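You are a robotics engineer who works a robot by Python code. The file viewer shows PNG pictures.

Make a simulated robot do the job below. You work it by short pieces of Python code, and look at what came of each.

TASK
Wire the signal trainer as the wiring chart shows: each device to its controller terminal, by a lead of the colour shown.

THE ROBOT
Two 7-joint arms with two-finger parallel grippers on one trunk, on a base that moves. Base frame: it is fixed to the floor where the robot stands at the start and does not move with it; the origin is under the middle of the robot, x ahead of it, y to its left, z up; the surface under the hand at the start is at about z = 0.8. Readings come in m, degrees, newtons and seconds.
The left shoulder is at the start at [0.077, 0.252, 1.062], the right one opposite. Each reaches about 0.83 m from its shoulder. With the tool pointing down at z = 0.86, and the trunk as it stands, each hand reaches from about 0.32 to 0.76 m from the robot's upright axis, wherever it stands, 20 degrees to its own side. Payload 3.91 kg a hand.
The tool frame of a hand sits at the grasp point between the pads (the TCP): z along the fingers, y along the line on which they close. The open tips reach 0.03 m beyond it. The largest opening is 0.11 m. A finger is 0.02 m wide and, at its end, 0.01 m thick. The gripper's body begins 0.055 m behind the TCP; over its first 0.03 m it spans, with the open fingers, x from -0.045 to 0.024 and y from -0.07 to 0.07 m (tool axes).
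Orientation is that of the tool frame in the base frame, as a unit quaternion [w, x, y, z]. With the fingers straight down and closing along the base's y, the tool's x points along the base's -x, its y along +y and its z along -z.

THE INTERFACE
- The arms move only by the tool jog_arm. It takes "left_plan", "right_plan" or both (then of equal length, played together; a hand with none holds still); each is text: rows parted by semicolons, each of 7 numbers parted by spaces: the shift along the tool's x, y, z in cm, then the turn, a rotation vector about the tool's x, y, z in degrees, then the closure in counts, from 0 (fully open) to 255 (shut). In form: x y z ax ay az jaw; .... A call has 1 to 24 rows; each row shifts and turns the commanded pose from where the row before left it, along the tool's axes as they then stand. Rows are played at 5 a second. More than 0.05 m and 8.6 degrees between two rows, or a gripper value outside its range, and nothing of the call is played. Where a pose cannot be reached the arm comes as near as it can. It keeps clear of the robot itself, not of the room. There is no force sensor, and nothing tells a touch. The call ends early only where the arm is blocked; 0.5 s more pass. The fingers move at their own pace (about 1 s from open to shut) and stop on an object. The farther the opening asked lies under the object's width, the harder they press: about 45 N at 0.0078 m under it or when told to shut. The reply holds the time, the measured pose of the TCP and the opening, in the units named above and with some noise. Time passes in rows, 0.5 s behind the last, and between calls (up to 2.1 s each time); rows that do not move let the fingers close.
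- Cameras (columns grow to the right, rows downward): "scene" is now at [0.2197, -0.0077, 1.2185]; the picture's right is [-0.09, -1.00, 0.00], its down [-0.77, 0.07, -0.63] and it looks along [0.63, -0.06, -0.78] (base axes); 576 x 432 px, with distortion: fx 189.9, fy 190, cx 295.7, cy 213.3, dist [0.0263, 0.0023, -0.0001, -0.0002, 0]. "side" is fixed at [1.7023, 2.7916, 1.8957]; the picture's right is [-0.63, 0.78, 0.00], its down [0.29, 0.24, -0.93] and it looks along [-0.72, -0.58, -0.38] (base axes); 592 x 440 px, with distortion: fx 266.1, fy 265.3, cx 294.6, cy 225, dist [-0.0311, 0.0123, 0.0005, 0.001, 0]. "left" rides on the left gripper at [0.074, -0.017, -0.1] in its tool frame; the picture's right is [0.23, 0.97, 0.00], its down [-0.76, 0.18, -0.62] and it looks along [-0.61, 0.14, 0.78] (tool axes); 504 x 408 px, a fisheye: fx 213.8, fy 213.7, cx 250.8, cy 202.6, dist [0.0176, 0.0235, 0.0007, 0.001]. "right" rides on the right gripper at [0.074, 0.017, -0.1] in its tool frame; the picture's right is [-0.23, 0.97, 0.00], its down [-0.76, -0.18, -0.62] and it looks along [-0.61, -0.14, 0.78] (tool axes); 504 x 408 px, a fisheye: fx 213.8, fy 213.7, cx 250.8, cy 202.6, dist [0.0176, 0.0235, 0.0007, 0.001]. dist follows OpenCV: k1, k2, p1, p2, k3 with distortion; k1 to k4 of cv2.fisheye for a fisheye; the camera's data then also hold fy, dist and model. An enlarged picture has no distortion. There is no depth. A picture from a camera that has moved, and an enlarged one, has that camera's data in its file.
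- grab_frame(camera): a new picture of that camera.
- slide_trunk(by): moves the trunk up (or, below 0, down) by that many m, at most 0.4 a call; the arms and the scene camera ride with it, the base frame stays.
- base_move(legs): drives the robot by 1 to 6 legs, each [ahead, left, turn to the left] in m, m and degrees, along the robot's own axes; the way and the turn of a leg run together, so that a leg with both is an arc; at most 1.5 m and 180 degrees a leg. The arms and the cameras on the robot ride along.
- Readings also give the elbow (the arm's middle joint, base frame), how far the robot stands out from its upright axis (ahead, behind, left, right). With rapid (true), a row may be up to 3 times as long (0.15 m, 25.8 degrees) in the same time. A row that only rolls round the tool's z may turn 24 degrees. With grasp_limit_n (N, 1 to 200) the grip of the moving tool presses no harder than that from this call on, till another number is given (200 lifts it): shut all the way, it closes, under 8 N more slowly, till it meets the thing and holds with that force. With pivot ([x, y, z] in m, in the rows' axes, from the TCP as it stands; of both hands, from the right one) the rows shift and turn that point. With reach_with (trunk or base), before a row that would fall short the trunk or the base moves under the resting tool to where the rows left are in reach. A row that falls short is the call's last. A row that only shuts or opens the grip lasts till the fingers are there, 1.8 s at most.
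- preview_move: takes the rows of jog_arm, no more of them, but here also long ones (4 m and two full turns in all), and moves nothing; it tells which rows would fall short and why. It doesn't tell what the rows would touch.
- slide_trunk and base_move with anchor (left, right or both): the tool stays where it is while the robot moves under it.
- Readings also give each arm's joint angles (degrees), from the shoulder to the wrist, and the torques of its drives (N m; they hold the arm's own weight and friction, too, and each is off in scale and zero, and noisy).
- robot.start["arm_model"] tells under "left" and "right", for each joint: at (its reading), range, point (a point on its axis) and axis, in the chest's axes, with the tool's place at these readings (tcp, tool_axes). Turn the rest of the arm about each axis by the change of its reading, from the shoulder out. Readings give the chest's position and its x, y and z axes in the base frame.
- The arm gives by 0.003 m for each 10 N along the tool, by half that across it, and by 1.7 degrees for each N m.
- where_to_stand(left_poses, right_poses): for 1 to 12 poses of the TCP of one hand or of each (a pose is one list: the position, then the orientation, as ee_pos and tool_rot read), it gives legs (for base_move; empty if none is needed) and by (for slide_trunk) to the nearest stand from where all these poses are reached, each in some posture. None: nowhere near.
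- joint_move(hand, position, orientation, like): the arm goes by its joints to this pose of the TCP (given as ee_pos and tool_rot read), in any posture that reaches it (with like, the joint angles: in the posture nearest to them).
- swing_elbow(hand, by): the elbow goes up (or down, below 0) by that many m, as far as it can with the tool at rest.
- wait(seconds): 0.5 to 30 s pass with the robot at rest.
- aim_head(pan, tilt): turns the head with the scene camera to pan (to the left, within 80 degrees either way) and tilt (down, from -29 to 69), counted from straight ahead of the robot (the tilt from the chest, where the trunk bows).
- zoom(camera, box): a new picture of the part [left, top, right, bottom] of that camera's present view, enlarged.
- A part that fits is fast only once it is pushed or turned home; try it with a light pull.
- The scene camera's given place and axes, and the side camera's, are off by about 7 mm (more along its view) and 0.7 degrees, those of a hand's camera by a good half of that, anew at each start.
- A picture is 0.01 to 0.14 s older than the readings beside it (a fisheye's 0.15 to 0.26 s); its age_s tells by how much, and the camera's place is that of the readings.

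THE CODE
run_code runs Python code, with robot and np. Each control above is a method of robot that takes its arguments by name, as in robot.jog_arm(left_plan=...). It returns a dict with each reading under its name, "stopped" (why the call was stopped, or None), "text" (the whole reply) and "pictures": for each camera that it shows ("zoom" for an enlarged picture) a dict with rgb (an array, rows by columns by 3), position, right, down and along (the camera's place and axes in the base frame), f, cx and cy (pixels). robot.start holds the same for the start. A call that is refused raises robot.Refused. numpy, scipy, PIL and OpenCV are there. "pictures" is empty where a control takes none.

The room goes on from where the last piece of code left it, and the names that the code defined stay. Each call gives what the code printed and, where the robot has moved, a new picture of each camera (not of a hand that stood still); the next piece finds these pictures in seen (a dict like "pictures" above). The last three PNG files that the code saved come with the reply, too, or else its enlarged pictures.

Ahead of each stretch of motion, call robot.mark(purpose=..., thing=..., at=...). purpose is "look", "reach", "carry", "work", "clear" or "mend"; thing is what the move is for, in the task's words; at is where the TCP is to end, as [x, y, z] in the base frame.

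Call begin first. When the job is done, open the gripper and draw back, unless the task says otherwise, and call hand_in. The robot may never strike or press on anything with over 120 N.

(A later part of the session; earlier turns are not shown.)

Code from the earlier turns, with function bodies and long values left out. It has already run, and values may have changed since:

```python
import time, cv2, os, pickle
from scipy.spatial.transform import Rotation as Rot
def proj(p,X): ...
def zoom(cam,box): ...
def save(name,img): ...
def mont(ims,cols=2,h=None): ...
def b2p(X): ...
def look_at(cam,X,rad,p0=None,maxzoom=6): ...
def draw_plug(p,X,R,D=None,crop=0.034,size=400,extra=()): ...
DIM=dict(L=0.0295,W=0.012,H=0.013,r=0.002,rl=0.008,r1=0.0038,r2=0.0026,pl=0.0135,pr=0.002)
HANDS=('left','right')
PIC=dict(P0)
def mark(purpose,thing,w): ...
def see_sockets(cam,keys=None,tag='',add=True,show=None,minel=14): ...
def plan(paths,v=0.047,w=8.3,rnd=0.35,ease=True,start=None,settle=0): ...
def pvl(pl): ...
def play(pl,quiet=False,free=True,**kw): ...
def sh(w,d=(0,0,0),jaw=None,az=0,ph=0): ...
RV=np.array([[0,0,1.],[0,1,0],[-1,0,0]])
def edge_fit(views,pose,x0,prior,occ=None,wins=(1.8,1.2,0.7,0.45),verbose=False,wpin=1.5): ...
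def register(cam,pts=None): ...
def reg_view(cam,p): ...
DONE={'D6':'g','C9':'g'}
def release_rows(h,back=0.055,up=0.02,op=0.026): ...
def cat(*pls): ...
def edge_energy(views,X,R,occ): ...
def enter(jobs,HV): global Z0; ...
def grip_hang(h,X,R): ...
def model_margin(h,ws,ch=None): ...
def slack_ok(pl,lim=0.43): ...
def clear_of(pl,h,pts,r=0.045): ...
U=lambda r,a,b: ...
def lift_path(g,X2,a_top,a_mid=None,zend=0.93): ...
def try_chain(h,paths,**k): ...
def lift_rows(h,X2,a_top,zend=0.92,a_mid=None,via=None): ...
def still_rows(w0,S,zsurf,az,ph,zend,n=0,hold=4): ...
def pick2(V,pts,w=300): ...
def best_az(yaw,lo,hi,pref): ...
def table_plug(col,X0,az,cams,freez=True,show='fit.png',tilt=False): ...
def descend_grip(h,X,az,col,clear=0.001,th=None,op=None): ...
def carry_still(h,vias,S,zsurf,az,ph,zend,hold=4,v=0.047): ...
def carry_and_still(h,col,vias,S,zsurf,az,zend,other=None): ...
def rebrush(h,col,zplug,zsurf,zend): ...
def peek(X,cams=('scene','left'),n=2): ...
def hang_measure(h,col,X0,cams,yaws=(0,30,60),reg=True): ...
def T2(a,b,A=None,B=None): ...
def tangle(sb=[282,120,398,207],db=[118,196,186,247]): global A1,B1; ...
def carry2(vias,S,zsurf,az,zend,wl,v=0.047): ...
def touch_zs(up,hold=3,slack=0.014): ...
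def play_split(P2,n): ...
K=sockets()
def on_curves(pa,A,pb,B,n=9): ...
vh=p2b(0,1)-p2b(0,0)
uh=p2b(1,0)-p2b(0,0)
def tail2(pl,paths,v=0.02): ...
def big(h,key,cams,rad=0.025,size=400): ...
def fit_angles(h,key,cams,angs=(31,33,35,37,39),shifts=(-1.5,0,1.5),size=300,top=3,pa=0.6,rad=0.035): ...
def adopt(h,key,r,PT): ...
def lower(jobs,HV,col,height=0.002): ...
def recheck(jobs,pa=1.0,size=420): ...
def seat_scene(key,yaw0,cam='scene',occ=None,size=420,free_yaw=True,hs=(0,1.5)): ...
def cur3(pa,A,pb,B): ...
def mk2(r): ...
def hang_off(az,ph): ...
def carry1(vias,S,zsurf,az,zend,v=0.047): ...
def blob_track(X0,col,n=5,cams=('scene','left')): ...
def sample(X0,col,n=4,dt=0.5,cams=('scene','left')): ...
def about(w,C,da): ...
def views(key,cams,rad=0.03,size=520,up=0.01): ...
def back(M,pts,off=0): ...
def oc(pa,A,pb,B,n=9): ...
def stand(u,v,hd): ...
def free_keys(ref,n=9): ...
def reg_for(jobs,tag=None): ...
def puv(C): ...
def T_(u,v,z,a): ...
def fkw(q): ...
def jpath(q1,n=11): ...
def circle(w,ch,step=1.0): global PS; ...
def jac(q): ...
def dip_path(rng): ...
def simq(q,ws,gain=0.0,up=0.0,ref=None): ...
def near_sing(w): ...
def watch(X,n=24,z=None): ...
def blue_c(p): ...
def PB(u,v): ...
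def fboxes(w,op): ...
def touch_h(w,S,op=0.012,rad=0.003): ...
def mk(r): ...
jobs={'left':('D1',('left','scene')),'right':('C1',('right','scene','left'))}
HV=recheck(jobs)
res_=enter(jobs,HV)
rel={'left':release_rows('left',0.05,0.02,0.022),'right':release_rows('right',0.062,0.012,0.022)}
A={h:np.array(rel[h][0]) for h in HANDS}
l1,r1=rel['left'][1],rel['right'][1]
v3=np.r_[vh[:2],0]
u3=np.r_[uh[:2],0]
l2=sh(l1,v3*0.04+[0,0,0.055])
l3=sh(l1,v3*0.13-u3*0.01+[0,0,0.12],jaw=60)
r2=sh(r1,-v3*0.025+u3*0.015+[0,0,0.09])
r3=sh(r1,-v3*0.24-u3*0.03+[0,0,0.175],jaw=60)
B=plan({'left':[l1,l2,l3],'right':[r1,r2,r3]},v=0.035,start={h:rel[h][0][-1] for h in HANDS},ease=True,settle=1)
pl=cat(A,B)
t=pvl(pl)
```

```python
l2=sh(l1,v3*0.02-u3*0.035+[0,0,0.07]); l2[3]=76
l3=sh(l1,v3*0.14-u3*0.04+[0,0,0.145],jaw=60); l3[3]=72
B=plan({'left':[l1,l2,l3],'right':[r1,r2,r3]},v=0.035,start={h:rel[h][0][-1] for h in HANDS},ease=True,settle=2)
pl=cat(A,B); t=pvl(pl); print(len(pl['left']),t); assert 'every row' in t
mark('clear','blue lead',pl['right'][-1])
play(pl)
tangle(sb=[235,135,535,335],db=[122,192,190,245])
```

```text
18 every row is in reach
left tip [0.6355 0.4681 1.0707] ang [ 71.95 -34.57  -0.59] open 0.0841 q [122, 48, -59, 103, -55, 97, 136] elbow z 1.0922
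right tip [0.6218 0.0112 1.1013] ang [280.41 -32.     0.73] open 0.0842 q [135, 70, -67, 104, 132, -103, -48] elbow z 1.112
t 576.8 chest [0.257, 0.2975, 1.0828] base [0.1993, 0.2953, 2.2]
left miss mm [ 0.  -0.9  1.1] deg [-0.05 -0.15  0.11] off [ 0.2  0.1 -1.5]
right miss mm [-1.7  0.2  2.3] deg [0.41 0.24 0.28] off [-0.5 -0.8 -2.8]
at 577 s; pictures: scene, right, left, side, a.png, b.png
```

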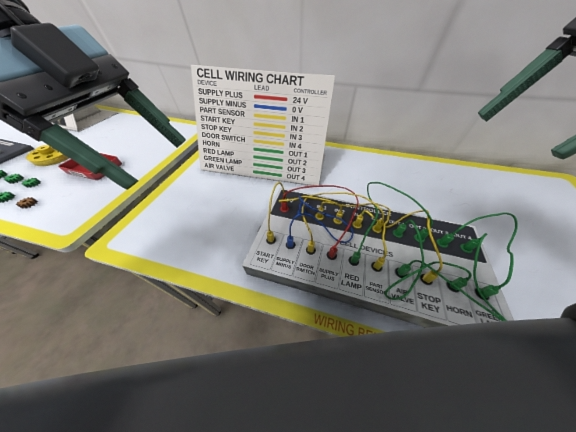

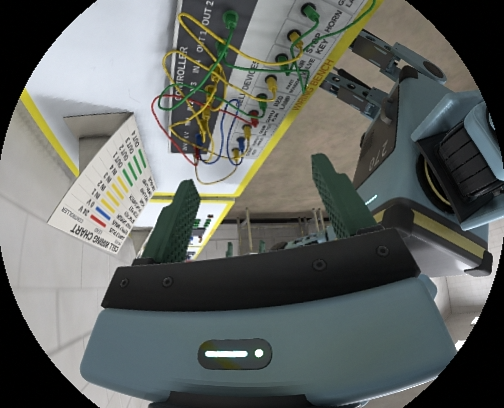

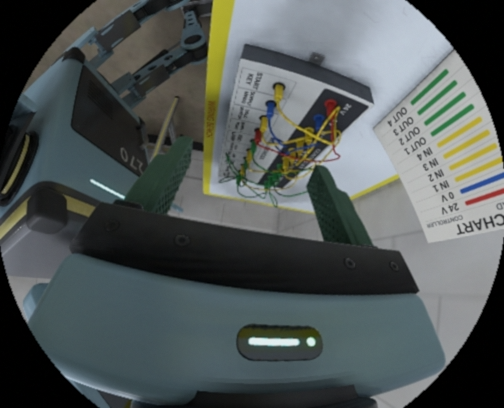

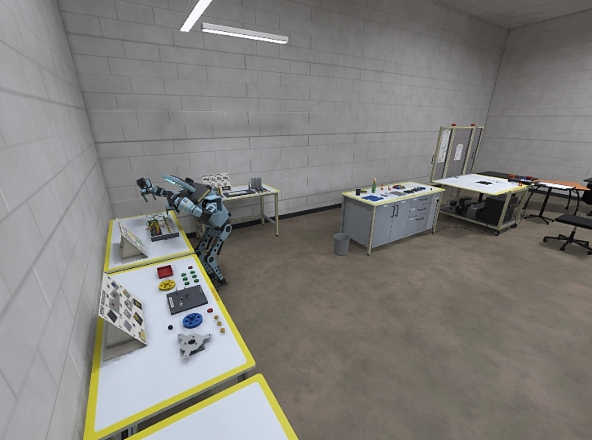

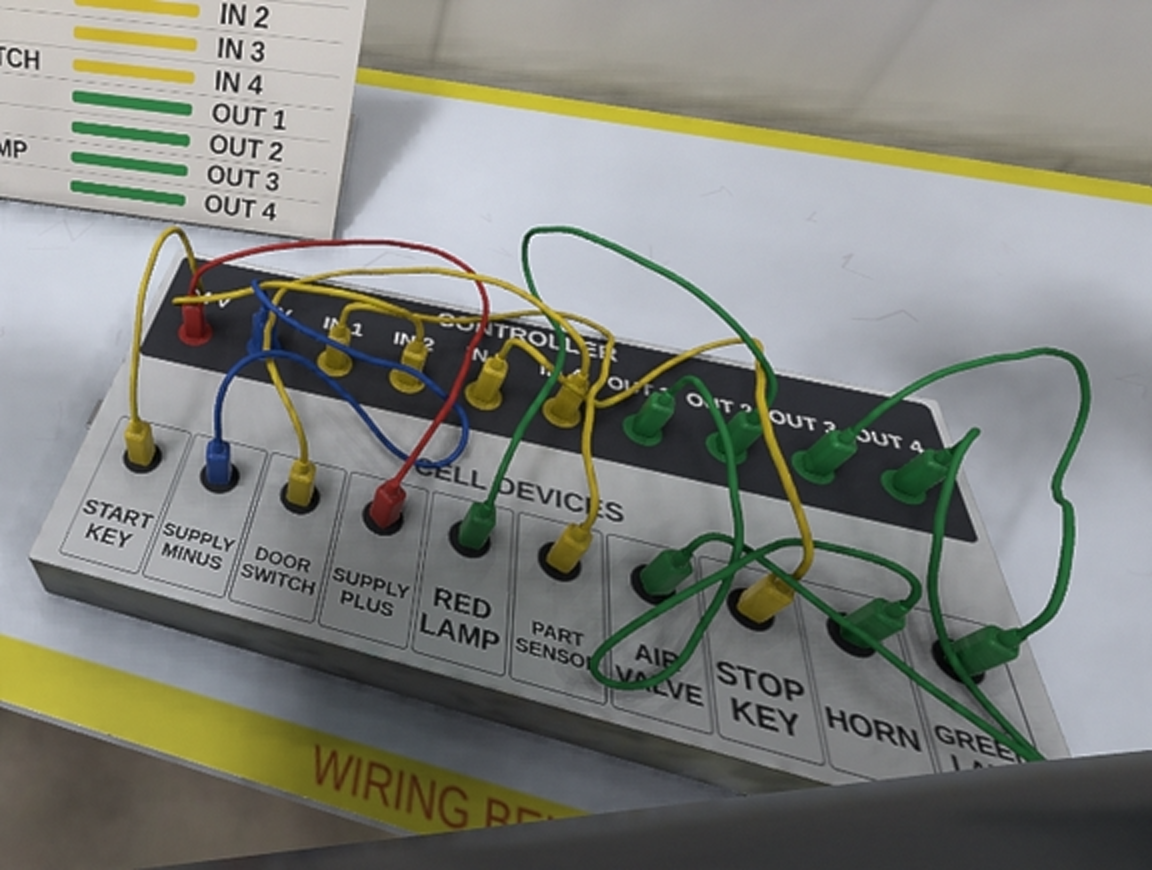

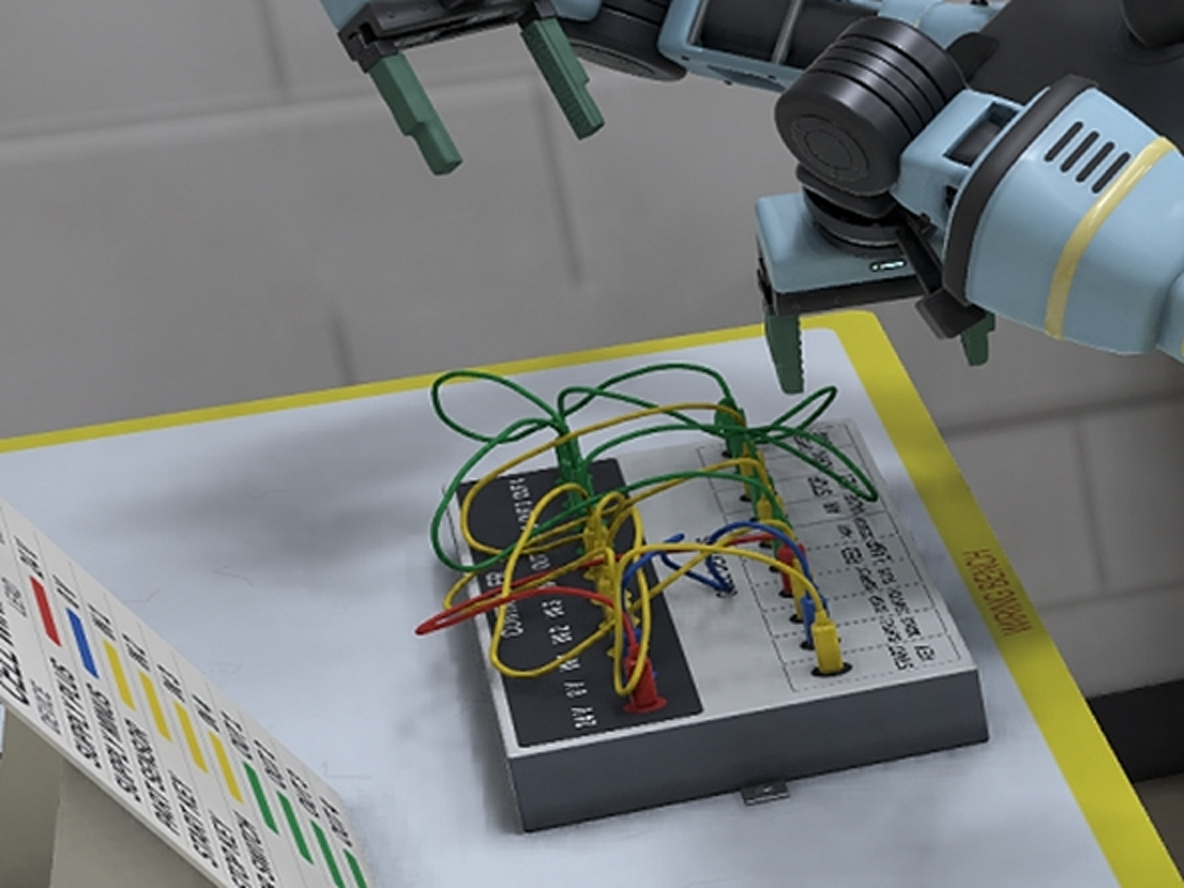

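```python
register('scene',see_sockets('scene',keys=list(K),add=False))
ims={}
for row in 'CD':
    out=[]
    for i in range(10):
        k=row+str(i); S=K[k]; p=reg_view('scene',look_at('scene',S+[0,0,0.015],0.03,PIC['scene']))
        uv=proj(p,S+[0,0,0.015])[0]; r=p['f']*0.03/np.linalg.norm(S-p['position'])*np.linalg.norm(S-p['position'])/((S-p['position'])@p['along']); s=360/(2*r)
        M=np.array([[s,0,180-s*uv[0]],[0,s,180-s*uv[1]]]); im=cv2.warpAffine((255*(p['rgb']/255.)**0.75).astype(np.uint8),M,(360,360),flags=cv2.INTER_CUBIC)
        cv2.putText(im,k,(5,25),0,0.9,(255,0,255),2); out.append(im)
    save('row%s.png'%row,mont(out,5))
save('chart.png',cv2.resize(zoom('scene',[180,55,350,190])['rgb'],None,fx=1.5,fy=1.5,interpolation=cv2.INTER_CUBIC))
```

```text
scene sees 15 sockets, mean offset mm [0.39 0.07] spread [0.06 0.08]
scene registered: shift [-0.31 -0.07 -0.26] turn [-0.01 -0.01  0.  ]
at 577 s; pictures: rowC.png, rowD.png, chart.png
```

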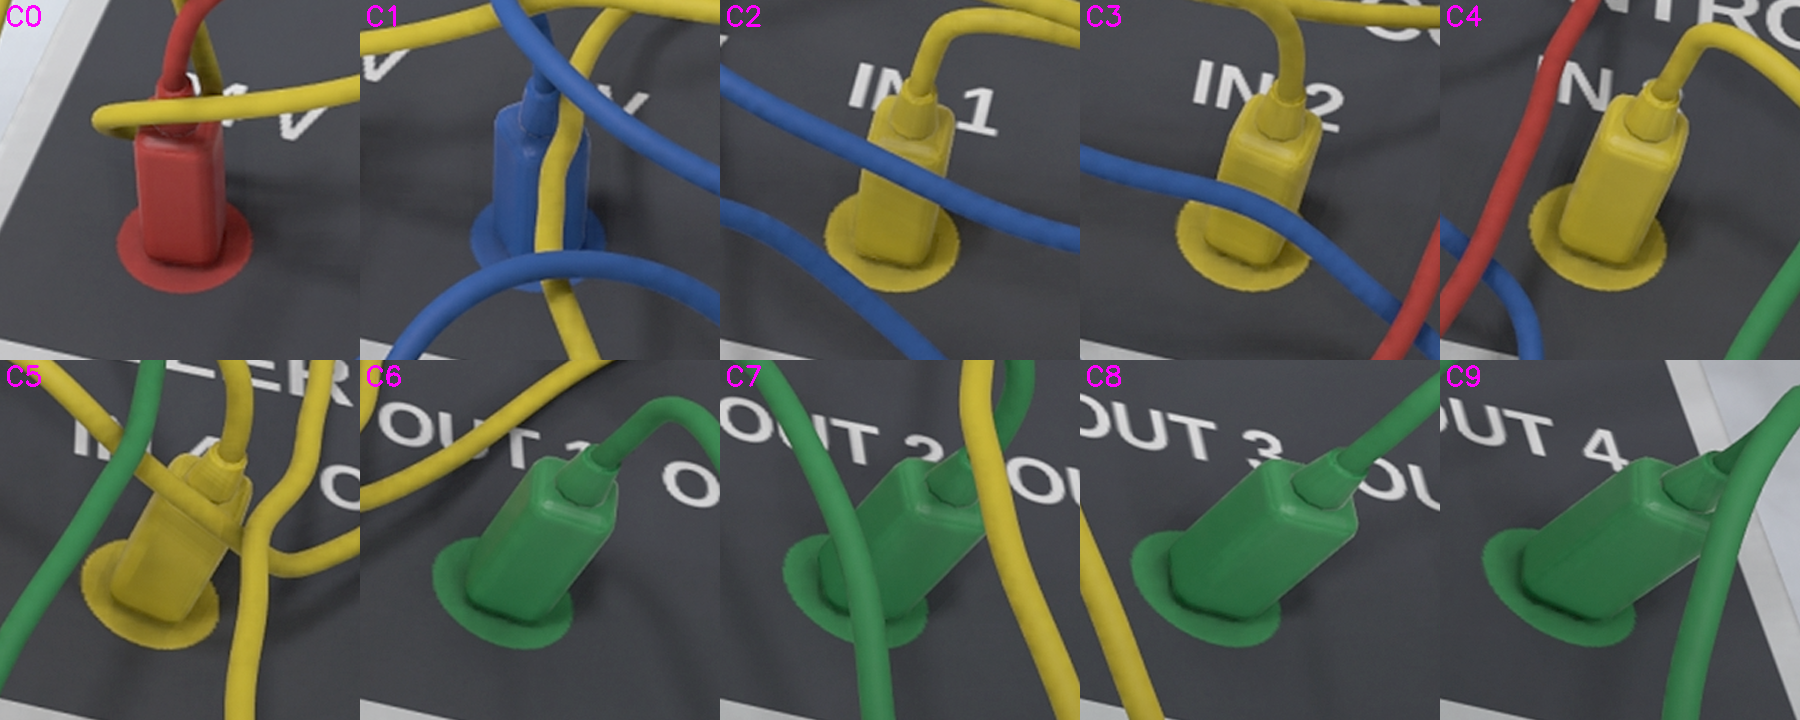

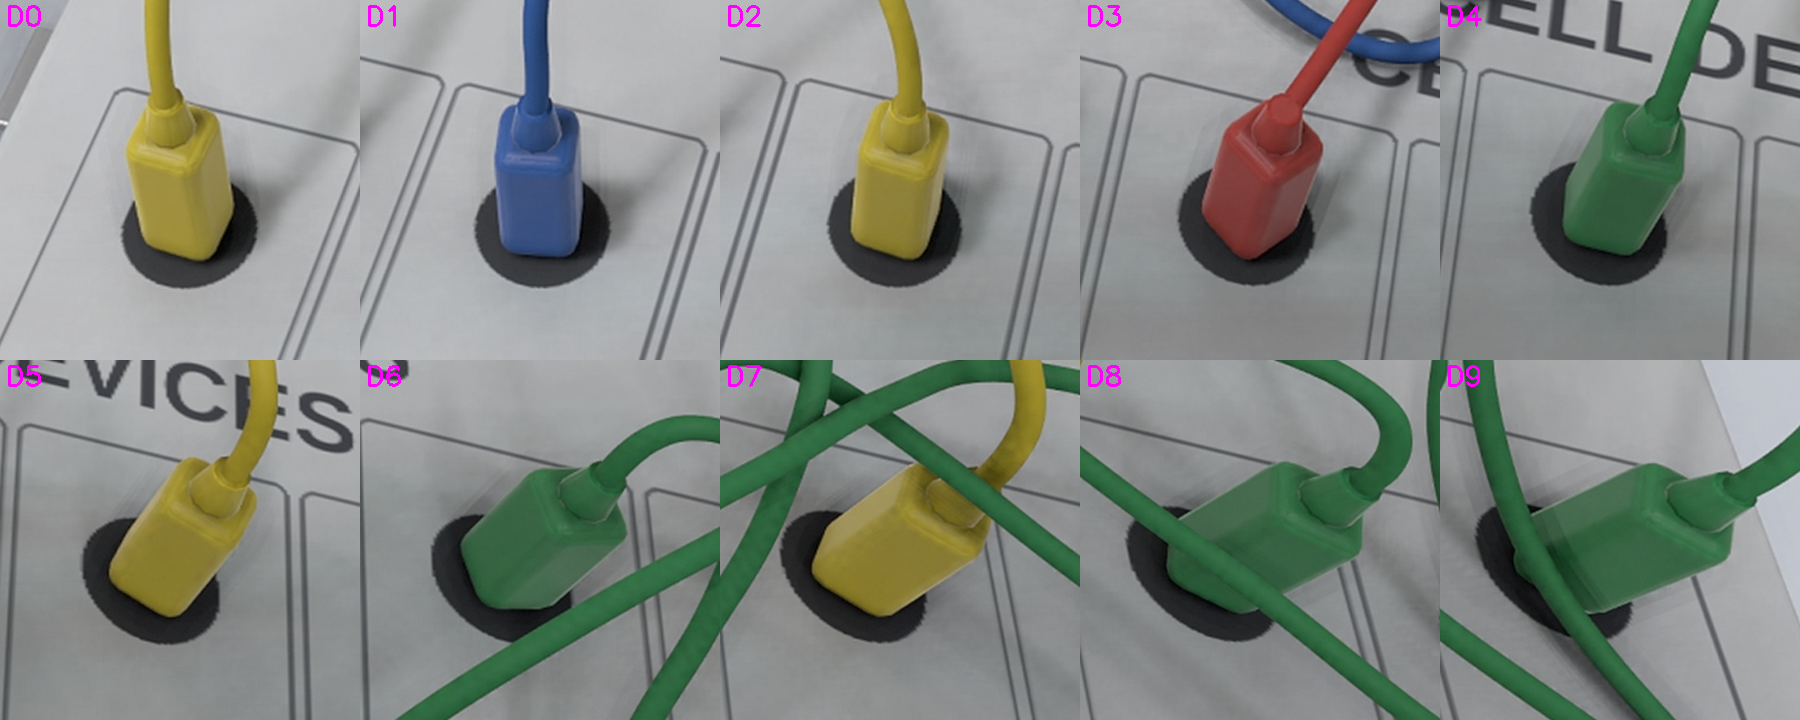

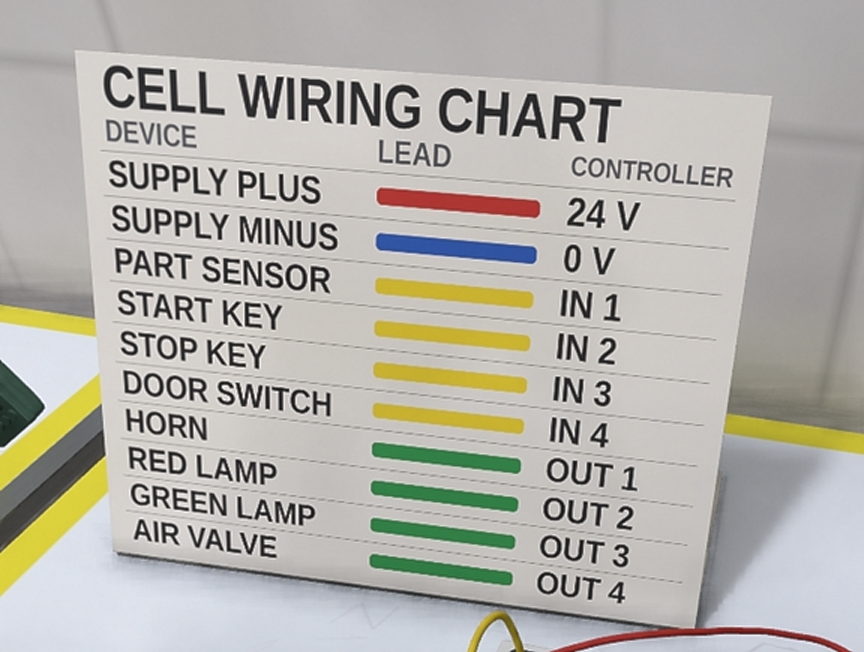

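```python
def seat2(key,cam='scene'):
    S=K[key]; p=reg_view(cam,look_at(cam,S+[0,0,0.017],0.03,PIC[cam])); keep=DIM['pl']; DIM['pl']=0.0021; best=None
    def pose(x):
        R=Rot.from_euler('zxy',[x[1],x[2],x[3]],degrees=True).as_matrix()@RV
        return S+[0,0,x[0]/1e3]-R[:,0]*DIM['L']/2,R
    try:
        for y0 in range(0,90,15):
            for h0 in (0,1.5,3.5):
                try: x,n,e=edge_fit([p],pose,np.array([h0,y0,0,0.]),lambda x:(x-[0,y0,0,0])*np.array([0.02,0.03,0.4,0.4]),occ=None,wins=(1.2,0.7,0.45),wpin=0)
                except Exception: continue
                en=edge_energy([p],*pose(x),[])[0]
                if best is None or en>best[0]: best=(en,x,n)
        en,x,n=best; im=draw_plug(p,*pose(x),size=300,crop=0.028,extra=[S])
    finally: DIM['pl']=keep
    print(key,'gap %.2f'%x[0],'yaw %.0f'%x[1],'tilt',x[2:].round(1),'score %.2f'%en); return im
ims=[seat2(r_+str(i)) for r_ in 'CD' for i in range(10)]
save('seats.png',mont(ims,5))
```

```text
C0 gap -1.20 yaw 71 tilt [0.2 0.5] score 0.70
C1 gap 1.16 yaw 26 tilt [-0.2 -0.1] score 0.62
C2 gap 0.50 yaw 82 tilt [ 0.9 -0. ] score 0.68
C3 gap 0.58 yaw 51 tilt [0.4 0.2] score 0.75
C4 gap 0.80 yaw 68 tilt [ 1.3 -0.3] score 0.94
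C5 gap 0.89 yaw 62 tilt [-0.2  0.3] score 0.77
C6 gap 0.71 yaw 70 tilt [0.2 0.1] score 0.78
C7 gap 1.02 yaw 76 tilt [-0.2 -0. ] score 0.57
C8 gap 0.83 yaw -16 tilt [-0.2  0.2] score 0.81
C9 gap 1.04 yaw 67 tilt [0.2 0.1] score 0.71
D0 gap -0.05 yaw 65 tilt [-0.   0.8] score 0.95
D1 gap -0.30 yaw -13 tilt [-0.8  0.6] score 0.94
D2 gap -0.12 yaw 62 tilt [-0.2  1. ] score 0.94
D3 gap -0.15 yaw 29 tilt [0.9 0.9] score 0.92
D4 gap 0.62 yaw 74 tilt [1.3 0.7] score 0.94
D5 gap 0.51 yaw 52 tilt [0.5 0.9] score 0.94
D6 gap 0.11 yaw 86 tilt [1.2 0.9] score 0.94
D7 gap 0.11 yaw 55 tilt [0.5 0.2] score 0.91
D8 gap 0.62 yaw 56 tilt [1.2 0.7] score 0.86
D9 gap 0.60 yaw 52 tilt [0.6 0.5] score 0.82
at 577 s; pictures: seats.png
```

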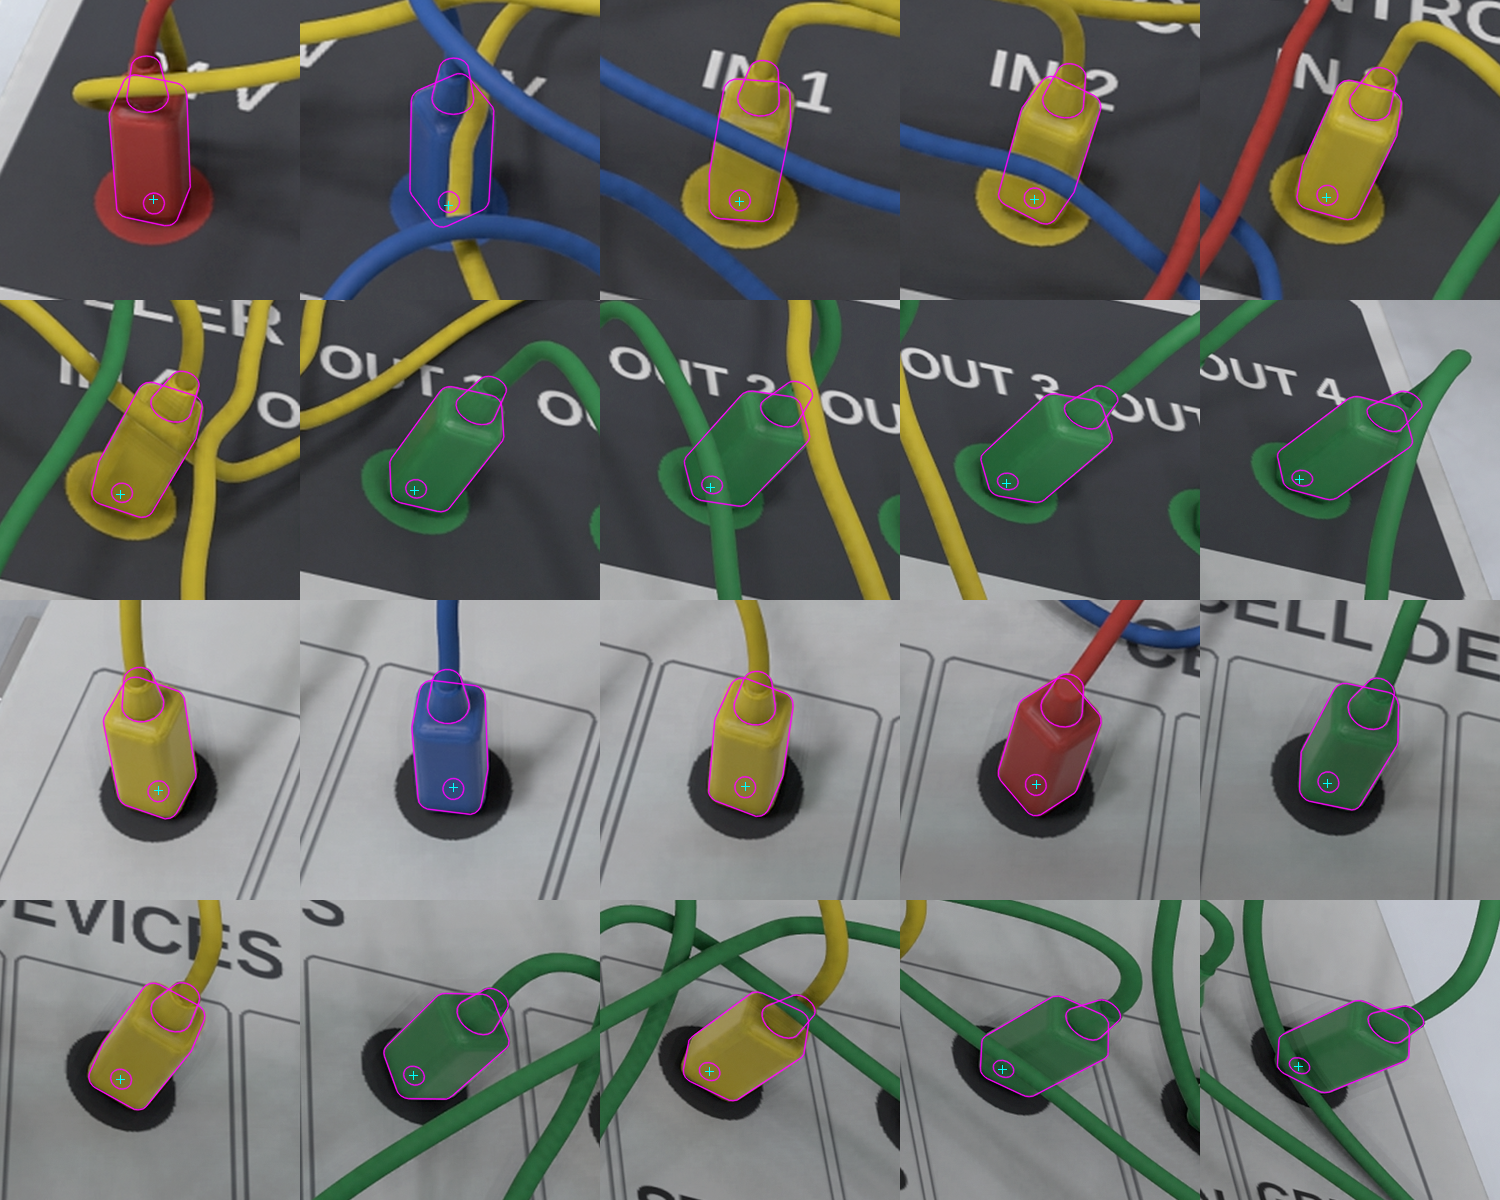

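```python
for c in ('left','right'): register(c,see_sockets(c,keys=list(K),add=False))
ims=[]
for k,c in (('C0','left'),('C1','left'),('D0','left'),('D1','left'),('C7','right'),('C6','right')):
    try: ims.append(cv2.resize(seat2(k,c),(450,450),interpolation=cv2.INTER_CUBIC))
    except Exception as e: print(k,c,'no fit',e)
save('seats.png',mont(ims,3))
```

```text
left sees 3 sockets, mean offset mm [-1.28 -2.  ] spread [0.08 0.06]
left registered: shift [ 0.76  0.92 -0.39] turn [ 0.07 -0.08  0.04]
right sees 7 sockets, mean offset mm [0.61 0.95] spread [0.25 0.11]
right registered: shift [-0.63 -0.87  0.51] turn [-0.06  0.05 -0.09]
C0 gap 0.47 yaw -17 tilt [ 0.7 -0.1] score 0.82
C1 gap -0.64 yaw 25 tilt [ 0.4 -0.2] score 0.78
D0 gap 0.16 yaw 65 tilt [0.9 0.9] score 0.96
D1 gap 0.42 yaw 77 tilt [ 0.3 -0.3] score 0.95
C7 gap -0.25 yaw 69 tilt [-1.3  0.3] score 0.84
C6 gap 0.51 yaw 55 tilt [-0.8  0.3] score 0.68
at 577 s; pictures: seats.png
```

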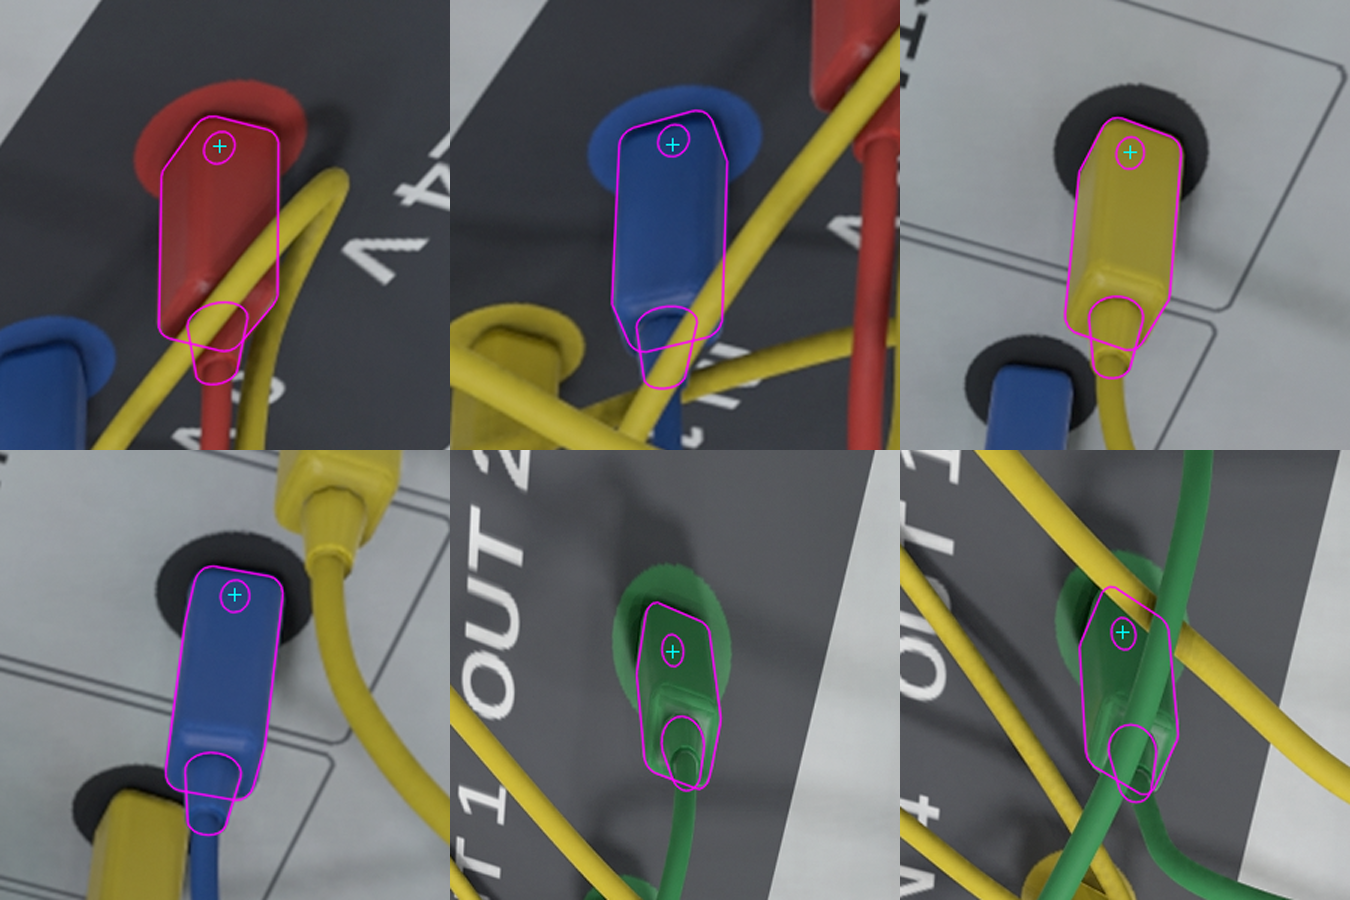

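Request:
hand_in()

```text
Handed in.
```

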